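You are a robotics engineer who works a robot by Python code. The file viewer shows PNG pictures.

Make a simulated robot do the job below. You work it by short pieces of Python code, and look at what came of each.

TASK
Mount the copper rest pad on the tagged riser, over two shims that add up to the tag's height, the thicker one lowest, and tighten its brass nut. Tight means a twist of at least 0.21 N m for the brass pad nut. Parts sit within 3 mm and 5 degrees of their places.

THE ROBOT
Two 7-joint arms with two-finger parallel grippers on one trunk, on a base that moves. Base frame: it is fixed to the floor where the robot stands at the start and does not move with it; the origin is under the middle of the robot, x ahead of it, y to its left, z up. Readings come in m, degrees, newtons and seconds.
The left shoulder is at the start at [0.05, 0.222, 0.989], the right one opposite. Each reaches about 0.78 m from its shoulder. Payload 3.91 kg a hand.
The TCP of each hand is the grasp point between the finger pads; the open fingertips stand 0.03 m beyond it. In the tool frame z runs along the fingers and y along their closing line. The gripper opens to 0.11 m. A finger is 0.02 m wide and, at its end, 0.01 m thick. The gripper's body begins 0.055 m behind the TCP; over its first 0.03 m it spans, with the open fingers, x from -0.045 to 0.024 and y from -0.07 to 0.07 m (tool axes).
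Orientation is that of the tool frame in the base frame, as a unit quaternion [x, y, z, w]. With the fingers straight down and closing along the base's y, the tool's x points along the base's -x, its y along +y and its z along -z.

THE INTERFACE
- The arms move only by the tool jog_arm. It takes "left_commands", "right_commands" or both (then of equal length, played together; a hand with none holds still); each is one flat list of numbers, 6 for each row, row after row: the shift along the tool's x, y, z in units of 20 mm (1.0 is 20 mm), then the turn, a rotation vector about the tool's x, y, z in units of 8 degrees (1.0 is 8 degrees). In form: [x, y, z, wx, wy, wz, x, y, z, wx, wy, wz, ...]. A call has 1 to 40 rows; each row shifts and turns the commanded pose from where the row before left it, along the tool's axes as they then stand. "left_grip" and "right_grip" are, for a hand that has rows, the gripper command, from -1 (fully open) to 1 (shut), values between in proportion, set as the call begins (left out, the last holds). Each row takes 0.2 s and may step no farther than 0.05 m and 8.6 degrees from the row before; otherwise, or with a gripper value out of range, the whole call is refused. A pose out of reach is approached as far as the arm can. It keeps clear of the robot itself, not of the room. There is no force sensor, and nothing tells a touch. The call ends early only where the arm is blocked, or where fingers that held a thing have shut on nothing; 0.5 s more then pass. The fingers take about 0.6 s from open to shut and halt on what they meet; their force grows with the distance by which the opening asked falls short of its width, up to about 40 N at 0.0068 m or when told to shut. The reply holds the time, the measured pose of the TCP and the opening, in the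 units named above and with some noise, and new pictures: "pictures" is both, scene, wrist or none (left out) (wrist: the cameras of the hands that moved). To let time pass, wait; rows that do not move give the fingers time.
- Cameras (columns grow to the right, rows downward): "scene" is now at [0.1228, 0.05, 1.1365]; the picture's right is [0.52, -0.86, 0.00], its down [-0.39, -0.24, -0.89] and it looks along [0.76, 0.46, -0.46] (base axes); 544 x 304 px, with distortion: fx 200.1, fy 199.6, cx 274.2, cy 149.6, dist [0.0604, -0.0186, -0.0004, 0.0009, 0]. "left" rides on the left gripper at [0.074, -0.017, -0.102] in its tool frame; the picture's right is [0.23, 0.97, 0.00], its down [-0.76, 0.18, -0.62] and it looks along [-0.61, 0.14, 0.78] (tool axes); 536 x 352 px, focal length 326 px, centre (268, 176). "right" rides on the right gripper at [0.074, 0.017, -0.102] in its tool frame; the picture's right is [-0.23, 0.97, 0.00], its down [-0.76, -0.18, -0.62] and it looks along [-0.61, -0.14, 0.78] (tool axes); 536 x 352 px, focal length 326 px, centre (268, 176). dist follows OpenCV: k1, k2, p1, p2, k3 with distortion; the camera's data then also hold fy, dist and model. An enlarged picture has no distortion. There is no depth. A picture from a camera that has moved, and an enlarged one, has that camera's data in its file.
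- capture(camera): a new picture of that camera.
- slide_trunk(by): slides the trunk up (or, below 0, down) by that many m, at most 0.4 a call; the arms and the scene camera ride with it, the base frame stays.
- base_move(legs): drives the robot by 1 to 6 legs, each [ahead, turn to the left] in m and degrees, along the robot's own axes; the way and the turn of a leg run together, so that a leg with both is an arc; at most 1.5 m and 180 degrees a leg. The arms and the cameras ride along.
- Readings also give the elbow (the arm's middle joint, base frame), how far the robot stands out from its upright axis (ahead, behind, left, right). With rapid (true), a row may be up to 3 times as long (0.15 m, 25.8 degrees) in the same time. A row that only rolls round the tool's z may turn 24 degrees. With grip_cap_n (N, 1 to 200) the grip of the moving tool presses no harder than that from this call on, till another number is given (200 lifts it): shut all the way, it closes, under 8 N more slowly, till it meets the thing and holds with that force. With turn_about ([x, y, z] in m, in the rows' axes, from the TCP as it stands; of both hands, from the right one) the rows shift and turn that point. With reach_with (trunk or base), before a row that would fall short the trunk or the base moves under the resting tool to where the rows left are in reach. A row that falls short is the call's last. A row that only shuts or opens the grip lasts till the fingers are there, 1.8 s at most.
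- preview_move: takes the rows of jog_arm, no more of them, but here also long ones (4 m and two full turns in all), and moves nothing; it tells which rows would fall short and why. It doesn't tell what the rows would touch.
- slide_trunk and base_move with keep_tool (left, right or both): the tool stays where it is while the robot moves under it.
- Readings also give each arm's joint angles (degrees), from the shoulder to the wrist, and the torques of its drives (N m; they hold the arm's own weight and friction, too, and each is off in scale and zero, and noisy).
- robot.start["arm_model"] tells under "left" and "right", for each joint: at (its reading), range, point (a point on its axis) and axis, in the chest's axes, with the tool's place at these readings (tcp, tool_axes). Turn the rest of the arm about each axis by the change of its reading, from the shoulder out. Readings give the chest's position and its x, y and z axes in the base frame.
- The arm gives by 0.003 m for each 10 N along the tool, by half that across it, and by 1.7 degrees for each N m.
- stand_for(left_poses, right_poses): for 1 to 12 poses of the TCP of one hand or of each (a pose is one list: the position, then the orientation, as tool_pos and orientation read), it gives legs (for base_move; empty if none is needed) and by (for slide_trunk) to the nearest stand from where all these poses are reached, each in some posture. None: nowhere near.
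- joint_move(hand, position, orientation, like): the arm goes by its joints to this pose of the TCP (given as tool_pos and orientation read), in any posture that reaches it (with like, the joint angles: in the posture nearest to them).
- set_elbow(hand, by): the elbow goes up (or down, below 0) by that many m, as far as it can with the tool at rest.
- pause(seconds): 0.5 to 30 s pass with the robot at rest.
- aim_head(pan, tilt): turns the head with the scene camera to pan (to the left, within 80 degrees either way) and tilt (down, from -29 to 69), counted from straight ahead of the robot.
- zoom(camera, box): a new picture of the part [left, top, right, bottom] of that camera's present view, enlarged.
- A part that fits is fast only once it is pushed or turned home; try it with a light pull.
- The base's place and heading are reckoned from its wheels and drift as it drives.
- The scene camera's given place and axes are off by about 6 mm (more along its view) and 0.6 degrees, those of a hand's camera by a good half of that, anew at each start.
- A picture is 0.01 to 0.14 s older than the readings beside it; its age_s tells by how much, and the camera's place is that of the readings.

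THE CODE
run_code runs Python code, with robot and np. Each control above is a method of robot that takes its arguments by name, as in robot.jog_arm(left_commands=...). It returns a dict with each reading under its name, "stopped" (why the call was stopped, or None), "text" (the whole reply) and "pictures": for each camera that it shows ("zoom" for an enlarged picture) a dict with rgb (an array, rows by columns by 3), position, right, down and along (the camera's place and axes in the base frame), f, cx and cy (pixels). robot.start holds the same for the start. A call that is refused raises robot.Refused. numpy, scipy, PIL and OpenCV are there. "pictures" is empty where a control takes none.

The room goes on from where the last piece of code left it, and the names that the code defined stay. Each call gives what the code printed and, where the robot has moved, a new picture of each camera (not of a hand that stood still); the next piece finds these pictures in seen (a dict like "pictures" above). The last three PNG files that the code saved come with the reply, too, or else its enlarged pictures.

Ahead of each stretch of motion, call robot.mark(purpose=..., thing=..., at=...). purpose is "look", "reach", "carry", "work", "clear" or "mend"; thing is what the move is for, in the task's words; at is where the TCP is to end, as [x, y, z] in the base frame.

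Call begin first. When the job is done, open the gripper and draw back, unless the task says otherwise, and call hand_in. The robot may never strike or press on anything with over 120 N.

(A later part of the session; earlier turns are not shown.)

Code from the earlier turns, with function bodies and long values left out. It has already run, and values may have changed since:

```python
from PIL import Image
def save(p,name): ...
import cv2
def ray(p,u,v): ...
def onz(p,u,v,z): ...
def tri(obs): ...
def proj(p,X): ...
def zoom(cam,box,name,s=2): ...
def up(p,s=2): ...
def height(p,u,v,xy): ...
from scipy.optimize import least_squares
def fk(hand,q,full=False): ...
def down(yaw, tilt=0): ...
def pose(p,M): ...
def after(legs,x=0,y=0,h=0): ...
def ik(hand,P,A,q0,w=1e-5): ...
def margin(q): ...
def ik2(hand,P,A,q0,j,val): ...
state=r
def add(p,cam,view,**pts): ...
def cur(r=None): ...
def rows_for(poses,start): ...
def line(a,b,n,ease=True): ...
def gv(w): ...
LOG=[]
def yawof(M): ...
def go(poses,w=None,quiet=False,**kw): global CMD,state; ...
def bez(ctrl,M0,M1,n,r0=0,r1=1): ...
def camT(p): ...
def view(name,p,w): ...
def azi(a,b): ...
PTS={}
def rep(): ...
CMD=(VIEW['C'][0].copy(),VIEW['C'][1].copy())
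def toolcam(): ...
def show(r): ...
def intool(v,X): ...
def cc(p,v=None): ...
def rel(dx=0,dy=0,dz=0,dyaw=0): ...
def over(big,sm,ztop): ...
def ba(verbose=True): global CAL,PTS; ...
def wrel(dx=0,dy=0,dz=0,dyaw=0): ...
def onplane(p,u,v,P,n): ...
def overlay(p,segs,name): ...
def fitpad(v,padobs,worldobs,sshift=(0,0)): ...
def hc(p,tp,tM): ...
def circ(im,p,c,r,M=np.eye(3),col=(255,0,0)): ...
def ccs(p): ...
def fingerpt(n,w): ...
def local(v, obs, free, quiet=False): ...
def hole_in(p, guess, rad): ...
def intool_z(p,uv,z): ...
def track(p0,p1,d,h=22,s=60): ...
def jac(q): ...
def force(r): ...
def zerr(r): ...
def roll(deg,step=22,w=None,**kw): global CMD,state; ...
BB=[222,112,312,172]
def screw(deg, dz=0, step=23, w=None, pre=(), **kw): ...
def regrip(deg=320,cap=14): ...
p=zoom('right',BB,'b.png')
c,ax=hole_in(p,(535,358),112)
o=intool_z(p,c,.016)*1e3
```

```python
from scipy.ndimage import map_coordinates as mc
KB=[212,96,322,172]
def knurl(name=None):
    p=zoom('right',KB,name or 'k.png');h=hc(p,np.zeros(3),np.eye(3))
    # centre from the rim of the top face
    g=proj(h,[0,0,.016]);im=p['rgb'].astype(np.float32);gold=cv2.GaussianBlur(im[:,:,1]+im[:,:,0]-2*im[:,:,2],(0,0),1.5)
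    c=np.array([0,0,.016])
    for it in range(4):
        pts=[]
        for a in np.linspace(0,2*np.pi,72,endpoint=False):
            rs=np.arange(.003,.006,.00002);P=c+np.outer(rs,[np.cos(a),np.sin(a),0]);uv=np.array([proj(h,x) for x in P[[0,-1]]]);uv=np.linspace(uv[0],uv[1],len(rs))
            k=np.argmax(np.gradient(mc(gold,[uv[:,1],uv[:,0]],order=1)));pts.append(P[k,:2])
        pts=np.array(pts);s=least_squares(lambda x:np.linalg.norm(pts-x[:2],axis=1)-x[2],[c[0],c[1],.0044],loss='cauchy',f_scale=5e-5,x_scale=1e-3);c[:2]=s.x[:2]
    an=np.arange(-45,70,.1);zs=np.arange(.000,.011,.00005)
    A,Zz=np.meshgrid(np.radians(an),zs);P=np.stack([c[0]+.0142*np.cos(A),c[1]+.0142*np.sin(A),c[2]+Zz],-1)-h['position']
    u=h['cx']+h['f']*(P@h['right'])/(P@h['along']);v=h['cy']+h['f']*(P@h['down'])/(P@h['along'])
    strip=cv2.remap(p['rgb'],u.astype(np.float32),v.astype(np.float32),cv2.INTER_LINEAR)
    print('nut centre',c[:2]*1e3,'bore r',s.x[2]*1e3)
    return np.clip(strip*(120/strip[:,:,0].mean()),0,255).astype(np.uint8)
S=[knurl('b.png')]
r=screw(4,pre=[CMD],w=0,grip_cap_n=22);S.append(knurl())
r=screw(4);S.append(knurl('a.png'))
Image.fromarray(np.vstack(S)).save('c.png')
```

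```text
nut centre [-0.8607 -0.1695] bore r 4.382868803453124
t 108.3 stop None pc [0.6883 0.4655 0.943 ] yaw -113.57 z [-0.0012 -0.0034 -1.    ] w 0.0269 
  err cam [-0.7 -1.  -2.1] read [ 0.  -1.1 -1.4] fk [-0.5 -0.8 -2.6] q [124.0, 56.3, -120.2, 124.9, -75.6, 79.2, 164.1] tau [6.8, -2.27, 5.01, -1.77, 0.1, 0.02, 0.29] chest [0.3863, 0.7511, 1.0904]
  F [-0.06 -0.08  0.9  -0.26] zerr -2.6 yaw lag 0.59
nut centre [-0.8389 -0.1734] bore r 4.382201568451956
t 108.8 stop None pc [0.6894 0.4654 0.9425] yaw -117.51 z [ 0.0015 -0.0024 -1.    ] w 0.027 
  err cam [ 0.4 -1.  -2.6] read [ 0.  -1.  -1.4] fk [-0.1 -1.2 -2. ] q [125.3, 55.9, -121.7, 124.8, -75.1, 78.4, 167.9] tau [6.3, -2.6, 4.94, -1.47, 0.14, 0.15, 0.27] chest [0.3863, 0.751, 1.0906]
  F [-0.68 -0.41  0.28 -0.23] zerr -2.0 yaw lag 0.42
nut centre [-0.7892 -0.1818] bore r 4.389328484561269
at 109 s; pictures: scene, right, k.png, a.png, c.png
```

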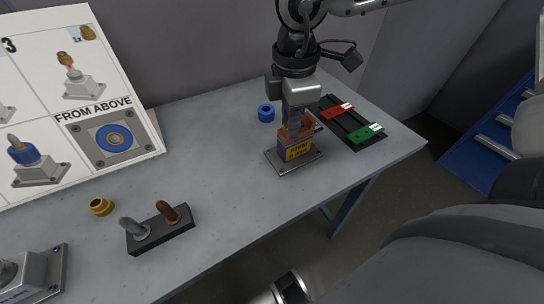

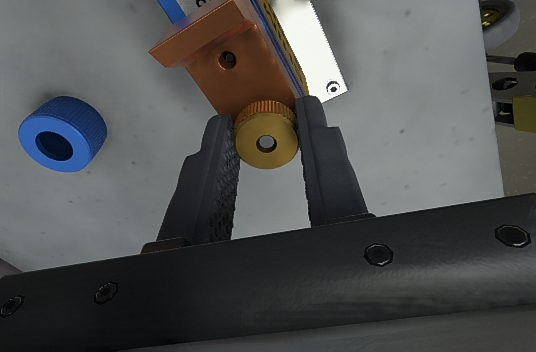

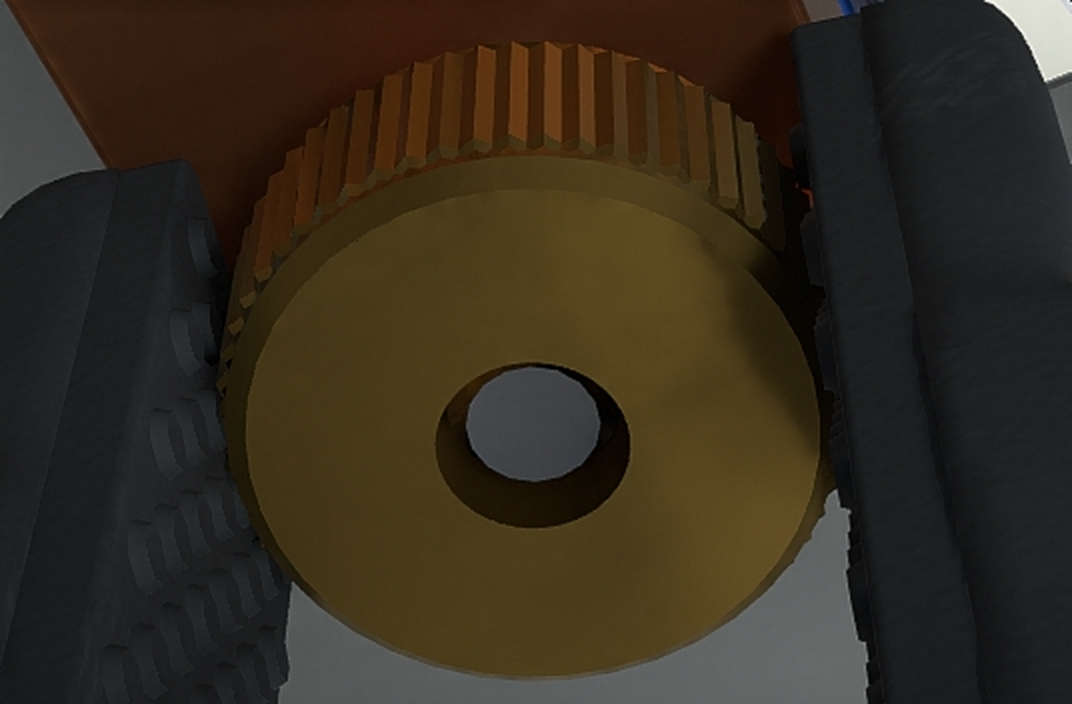

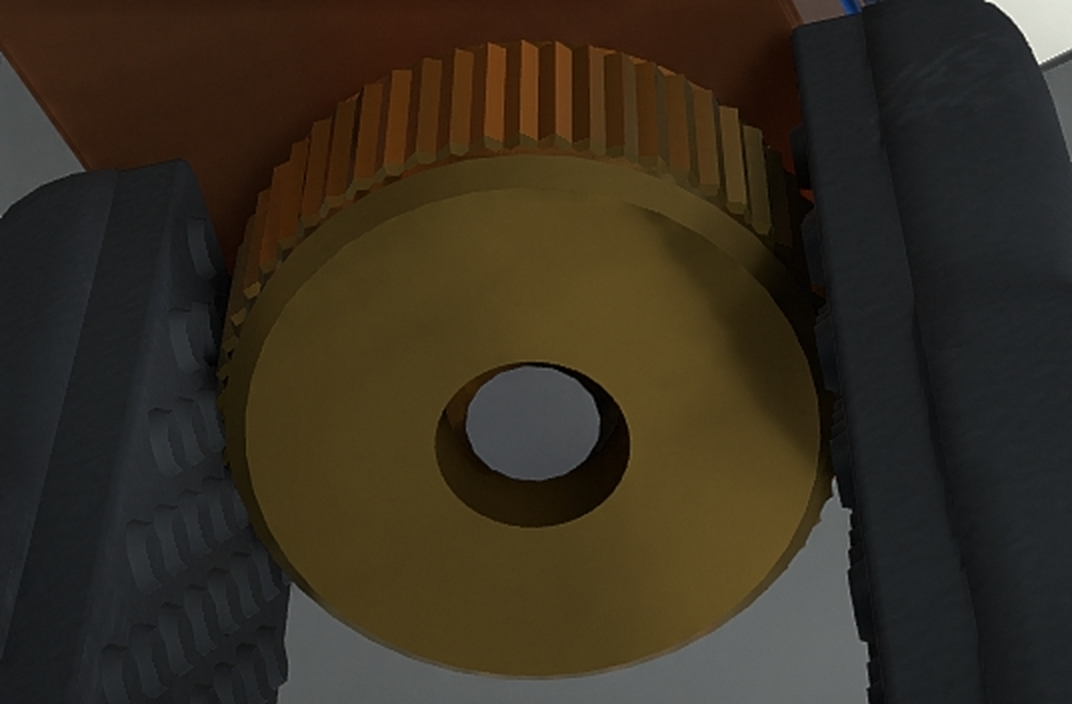

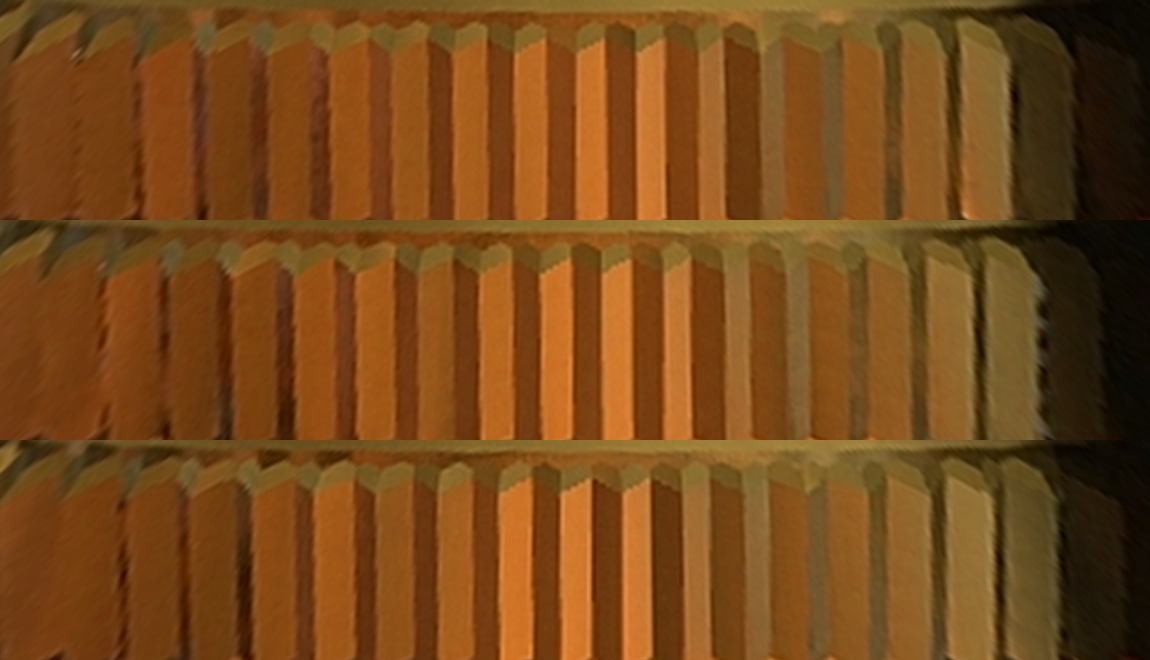

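```python
print(state['right joints allow a turn about the tool\'s z of'] if 'right joints allow a turn about the tool\'s z of' in state else state['text'])
r=screw(2.2,pre=[CMD,CMD],w=0,grip_cap_n=38);S.append(knurl('a.png'))
Image.fromarray(np.vstack(S[-2:])).save('c.png')
```

```text
[0.0, -340.0]
t 109.8 stop None pc [0.6879 0.4657 0.9411] yaw -119.50 z [-0.0026 -0.0026 -1.    ] w 0.0271 
  err cam [-1.1 -0.8 -4.1] read [ 0.  -1.  -1.4] fk [-0.3 -1.  -2.4] q [125.3, 55.8, -121.8, 124.8, -75.1, 78.4, 169.9] tau [6.4, -2.62, 4.69, -1.89, 0.19, 0.1, 0.33] chest [0.3863, 0.7511, 1.0906]
  F [-0.62 -0.14  0.05 -0.3 ] zerr -2.4 yaw lag 0.71
nut centre [-0.7592 -0.1687] bore r 4.3848517584352695
at 110 s; pictures: scene, a.png, c.png
```

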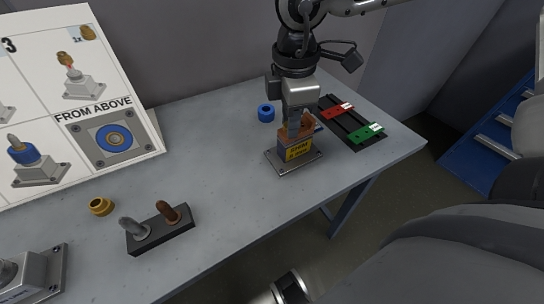

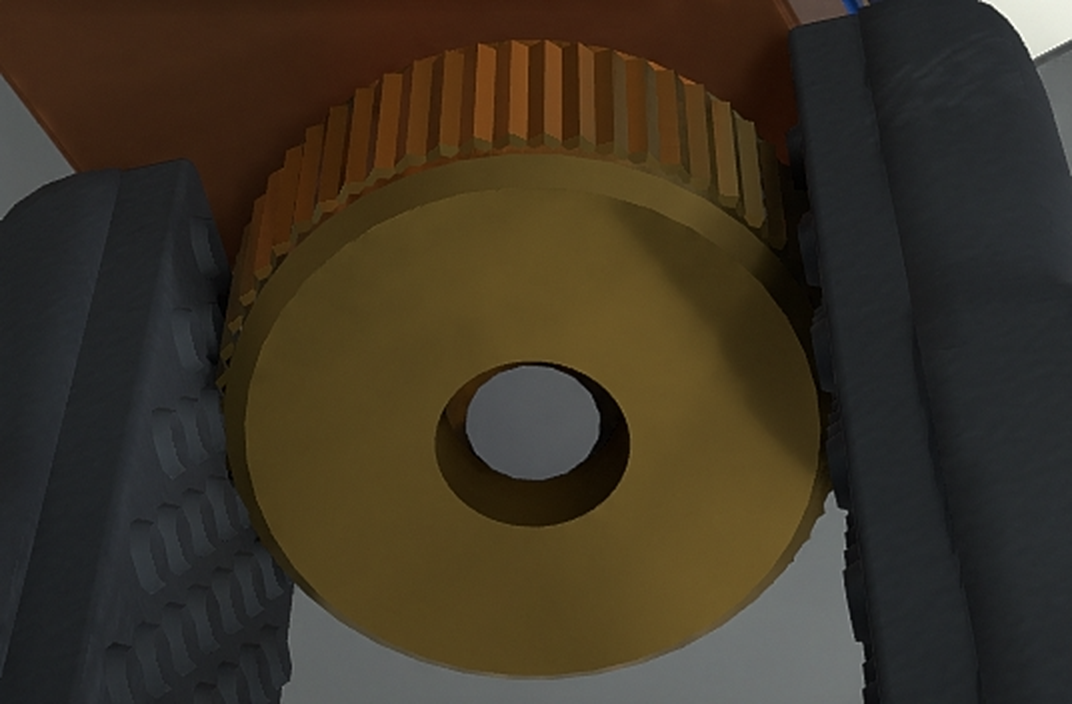

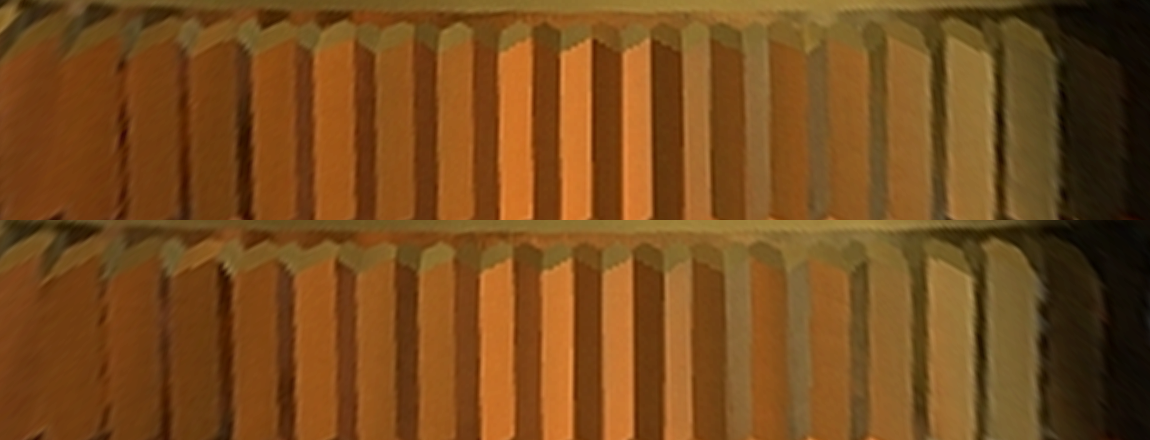

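```python
base=[l[1]['right_joint torques'][6] for l in LOG if l[1]['right_width']>.036]
print('free baseline',np.mean(base),np.std(base),base)
for i in range(3):
    r=robot.pause(seconds=0.5);state=r;print(r['t'],r['right_joint torques'],r['right_joint angles'][6],r['right_width'],yawof(cur(r)[1])-yawof(CMD[1]))
S.append(knurl('a.png'));Image.fromarray(np.vstack(S[-2:])).save('c.png')
AL3=zoom('scene',[278,120,308,142],'b.png')
```

```text
free baseline 0.0425 0.030103986446980736 [0.04, 0.06, -0.01, 0.02, 0.09, 0.08, 0.01, 0.04, 0.02, 0.06, 0.07, -0.02, 0.06, 0.05, 0.05, 0.06]
110.3 [6.32, -2.18, 4.61, -1.56, 0.09, 0.03, 0.35] 170.0 0.0271 0.6139043757278841
110.8 [6.01, -1.83, 4.72, -1.37, -0.03, 0.03, 0.36] 170.1 0.0271 0.5559873263056971
111.3 [6.15, -2.37, 5.04, -1.7, 0.24, 0.07, 0.08] 170.2 0.0271 0.4569375968434173
nut centre [-0.7488 -0.1697] bore r 4.383821624510647
at 111 s; pictures: scene, a.png, c.png, b.png
```

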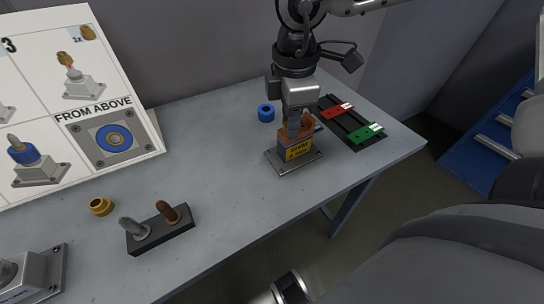

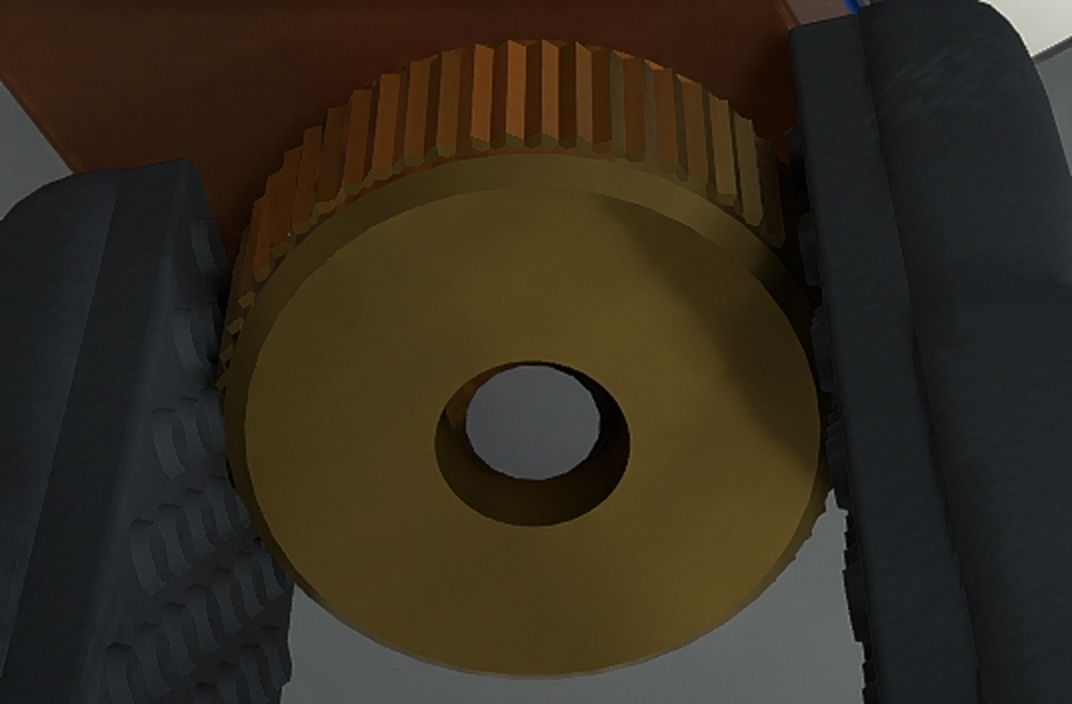

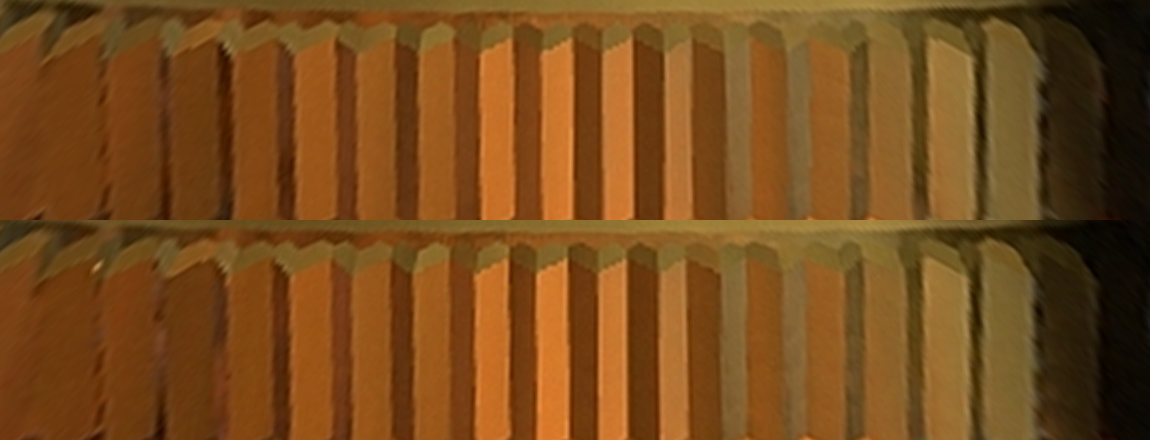

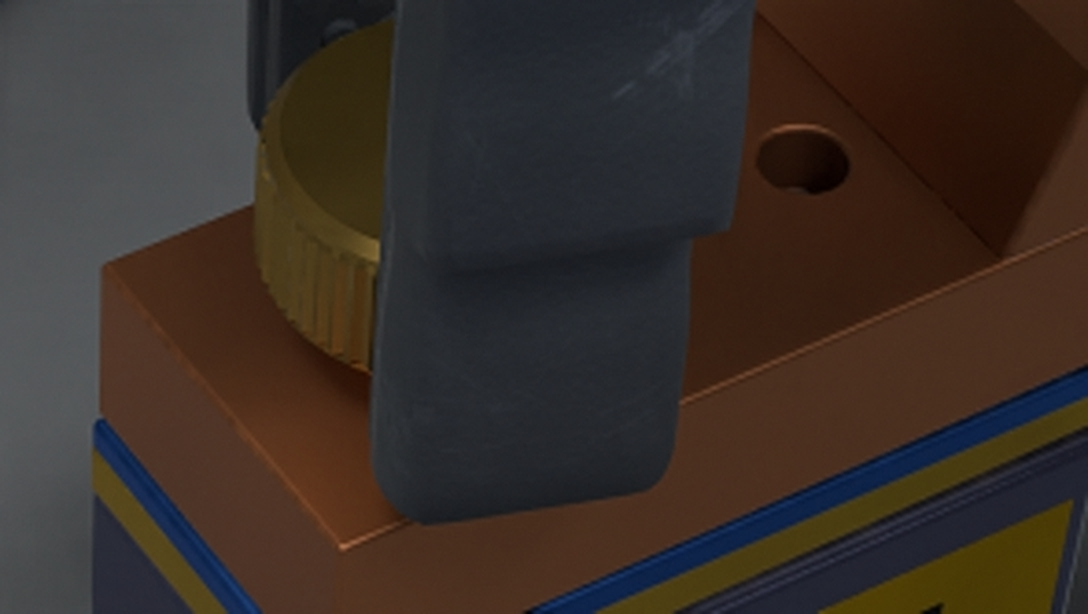

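```python
screw(-38,w=0.038,pre=[CMD,wrel(-.3,.2,.8)],step=19)
go([CMD],w=0,grip_cap_n=200)
S=[knurl()]
for k in range(4):
    r=screw(2.5 if k<2 else 5,step=2.5);S.append(knurl('a.png'))
    if r['right_joint torques'][6]>.44: break
Image.fromarray(np.vstack([s[:130] for s in S])).save('c.png')
```

```text
t 112.8 stop None pc [0.689  0.466  0.9428] yaw -81.85 z [ 0.001  -0.0037 -1.    ] w 0.038 
  err cam [ 0.3 -0.7 -3.2] read [-1.4 -1.2 -2.1] fk [ 0.2 -0.9 -1.6] q [123.7, 56.5, -119.4, 124.8, -75.5, 79.7, 132.5] tau [6.11, -1.7, 5.34, -1.55, 0.07, 0.15, 0.04] chest [0.3863, 0.7511, 1.09]
  F [-0.56 -0.56  0.61 -0.01] zerr -1.6 yaw lag 0.48
t 113.3 stop None pc [0.689  0.4659 0.9428] yaw -81.83 z [ 0.0008 -0.0037 -1.    ] w 0.0267 
  err cam [ 0.3 -0.8 -3.2] read [-1.5 -1.3 -2.2] fk [ 0.2 -1.  -1.6] q [123.7, 56.5, -119.4, 124.8, -75.5, 79.7, 132.5] tau [6.11, -2.46, 4.98, -1.91, 0.11, 0.03, 0.01] chest [0.3863, 0.751, 1.09]
nut centre [0.2676 0.0252] bore r 4.334938079077259
t 113.8 stop None pc [0.6893 0.4665 0.9434] yaw -83.60 z [ 0.0016 -0.0026 -1.    ] w 0.0267 
  err cam [ 0.6 -0.2 -2.6] read [-1.5 -1.2 -2.2] fk [ 0.3 -0.6 -1.6] q [123.7, 56.4, -119.4, 124.8, -75.5, 79.7, 134.2] tau [6.47, -2.43, 4.86, -1.67, 0.12, 0.03, 0.49] chest [0.3863, 0.7511, 1.09]
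  F [-0.06 -0.11  0.09 -0.45] zerr -1.6 yaw lag 1.19
nut centre [0.3612 0.0193] bore r 4.341456972484609
at 114 s; pictures: scene, right, k.png, a.png, c.png
```

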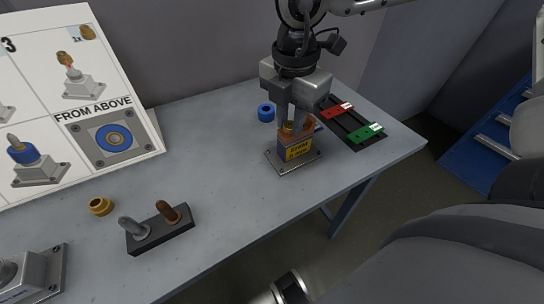

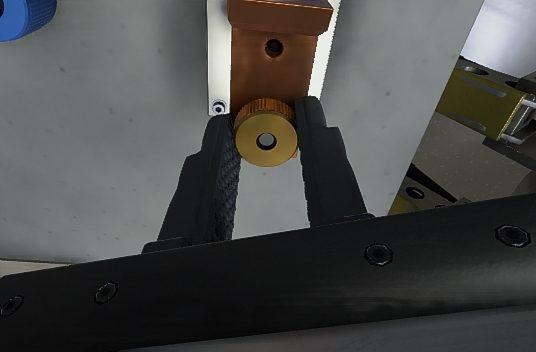

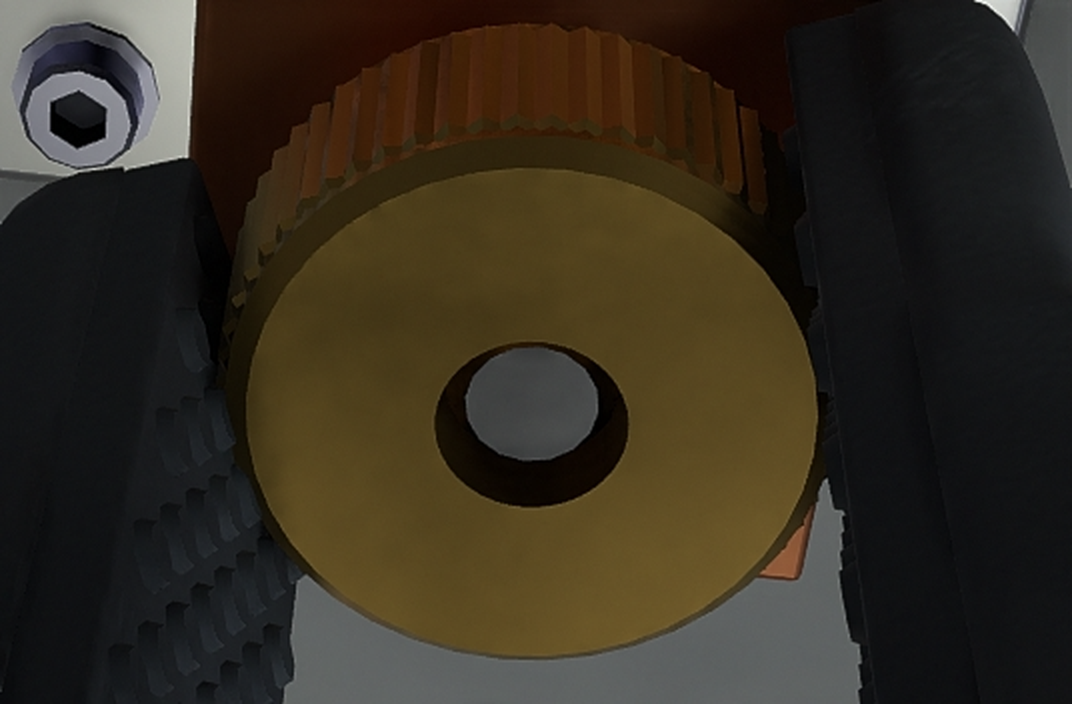

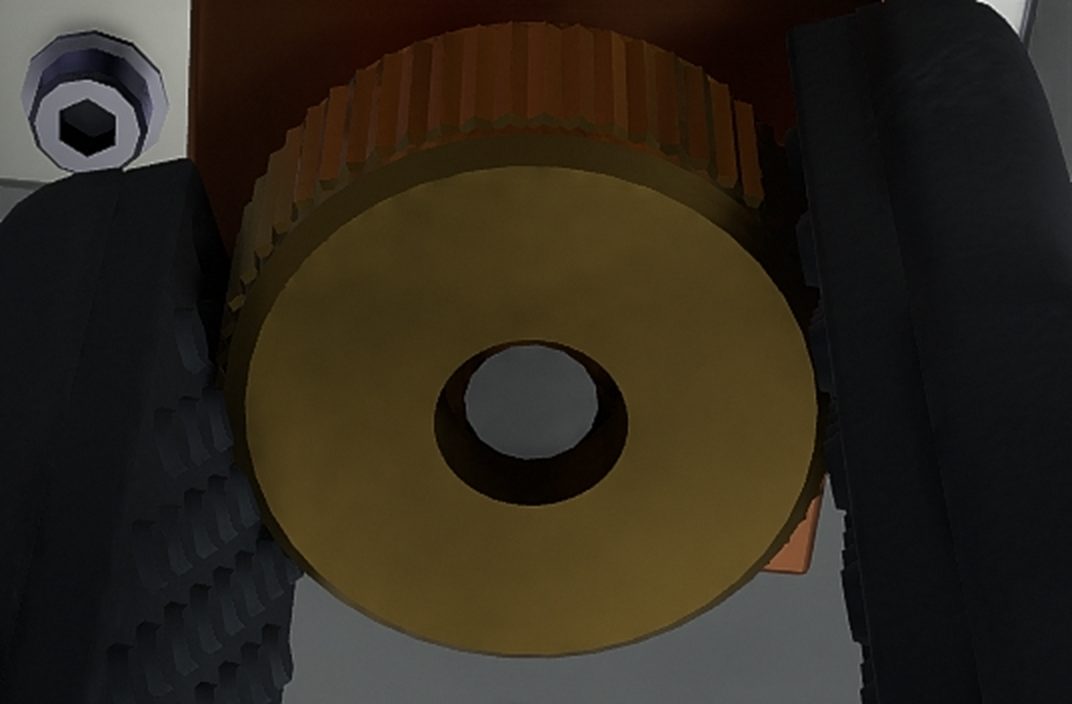

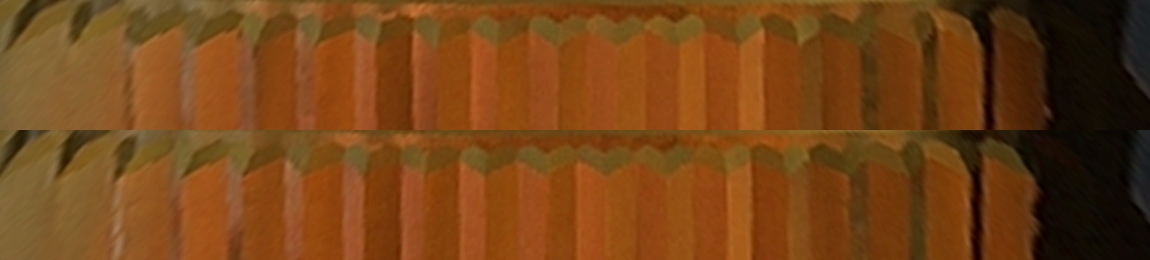

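```python
p0=CMD[0];tp=p0+[-.01,-.05,.15]
robot.mark(purpose='clear',thing='brass pad nut',at=[float(x) for x in tp])
r=go([CMD,CMD]+bez([p0,p0+[0,0,.10],p0+[0,0,.12],tp],CMD[1],CMD[1],8),w=0.11)
FA=zoom('scene',[268,108,330,154],'a.png')
FB=zoom('scene',[245,88,400,182],'b.png')
FC=zoom('scene',[85,170,205,260],'c.png')
```

```text
t 117.0 stop None pc [0.6773 0.4161 1.0931] yaw -84.45 z [-0.0002 -0.003  -1.    ] w 0.1099 
  err cam [-1.3 -0.5 -2.9] read [-0.6 -1.  -2.9] fk [-0.3 -1.5 -1.8] q [139.0, 60.5, -110.1, 111.3, -60.0, 103.3, 123.0] tau [5.73, -3.59, 4.86, -2.75, -0.04, 0.09, 0.06] chest [0.3863, 0.751, 1.0899]
at 117 s; pictures: scene, right, a.png, b.png, c.png
```

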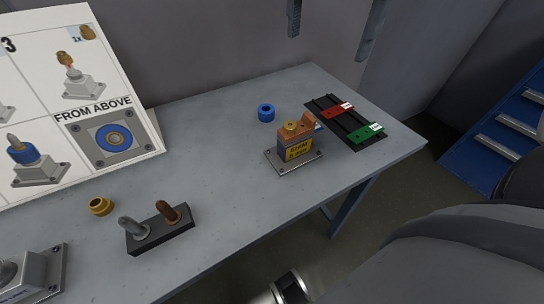

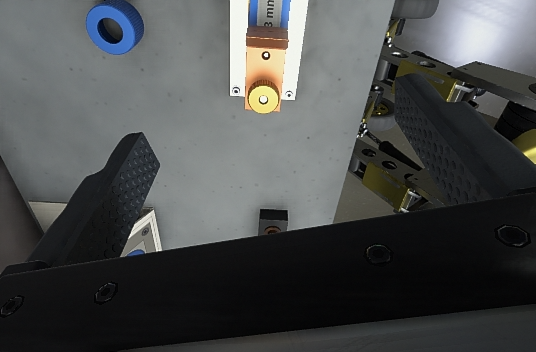

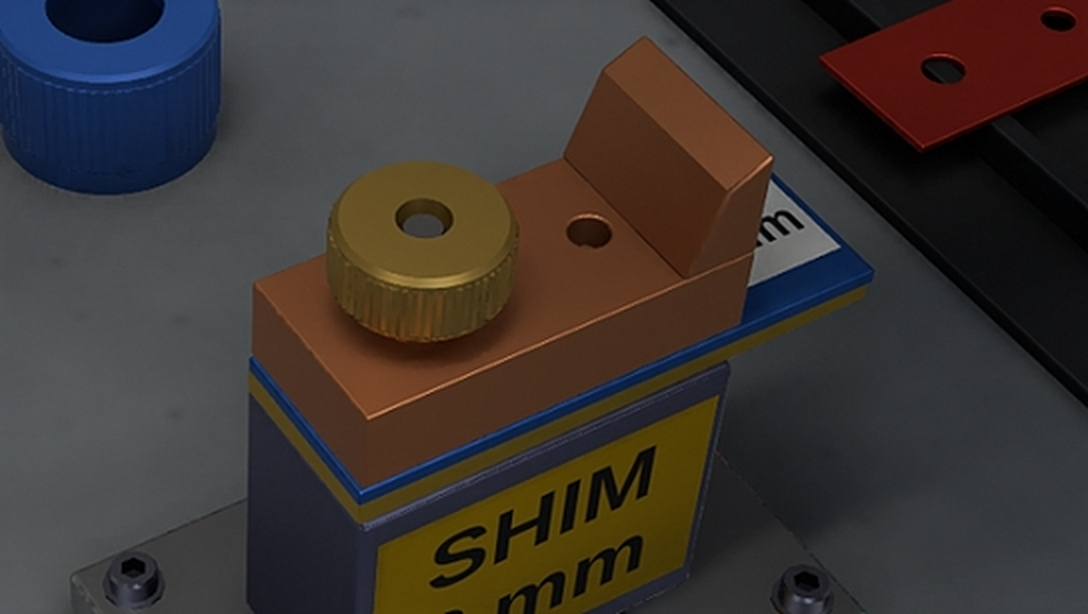

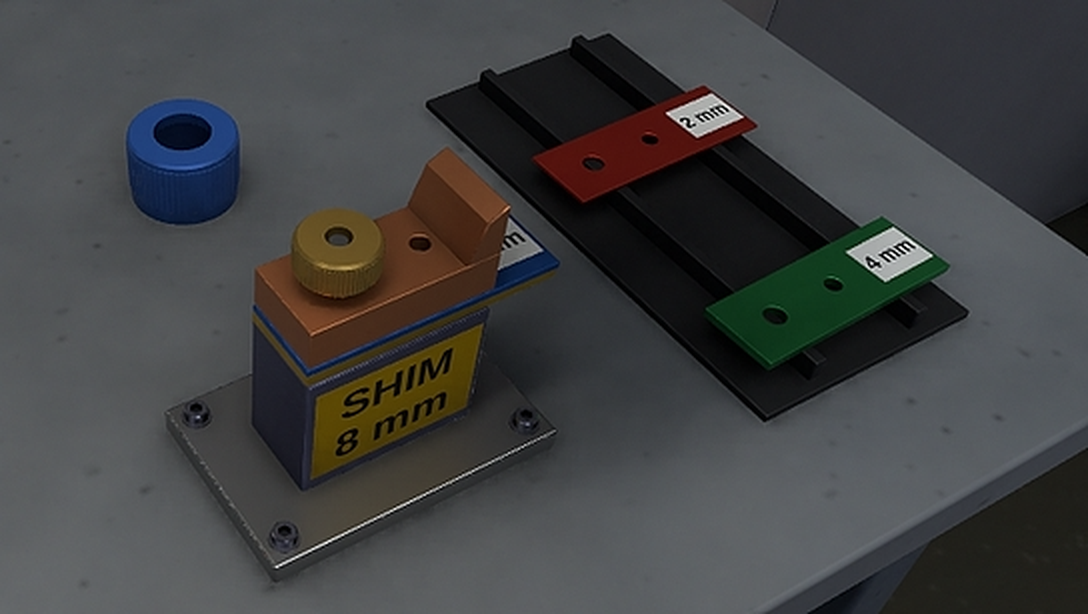

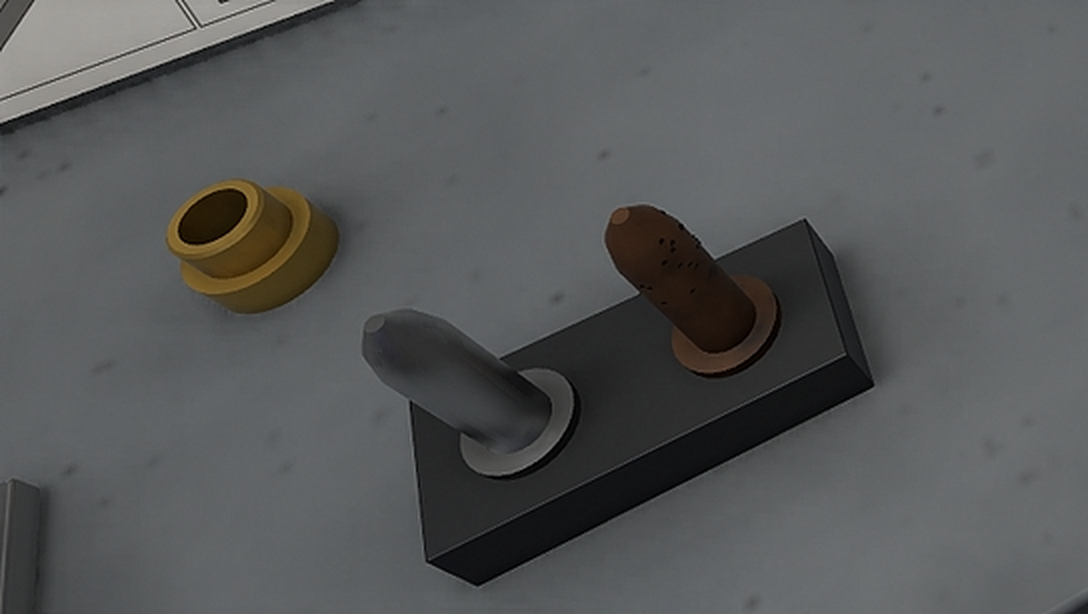

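```python
s=ccs(FA)
nt=height(s,424.5,217.5,PTS['stud'])[2];pt=np.mean([height(s,368,417,PTS['m_n'])[2],height(s,253,283,PTS['m_f'])[2],height(s,589.5,230.5,PTS['m_sm'])[2]])
print('nut top above pad',(nt-pt)*1e3,'mm; nut height about 18-18.5')
FD=zoom('scene',[279,119,303,137],'a.png')
```

```text
nut top above pad 18.26643061327571 mm; nut height about 18-18.5
at 117 s; pictures: a.png
```

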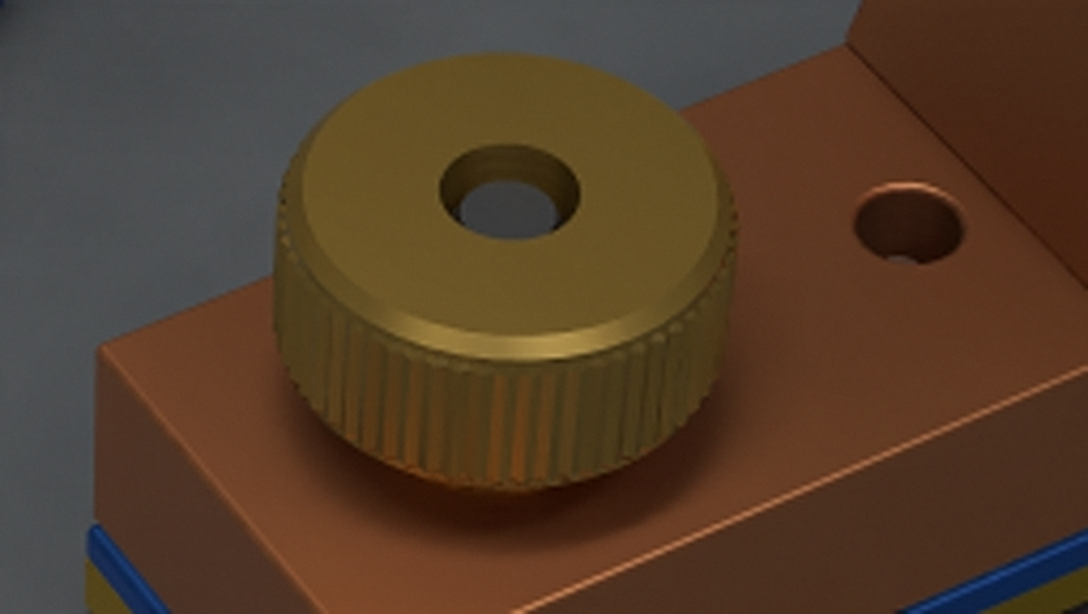

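Request:
hand_in()

```text
Handed in.
```

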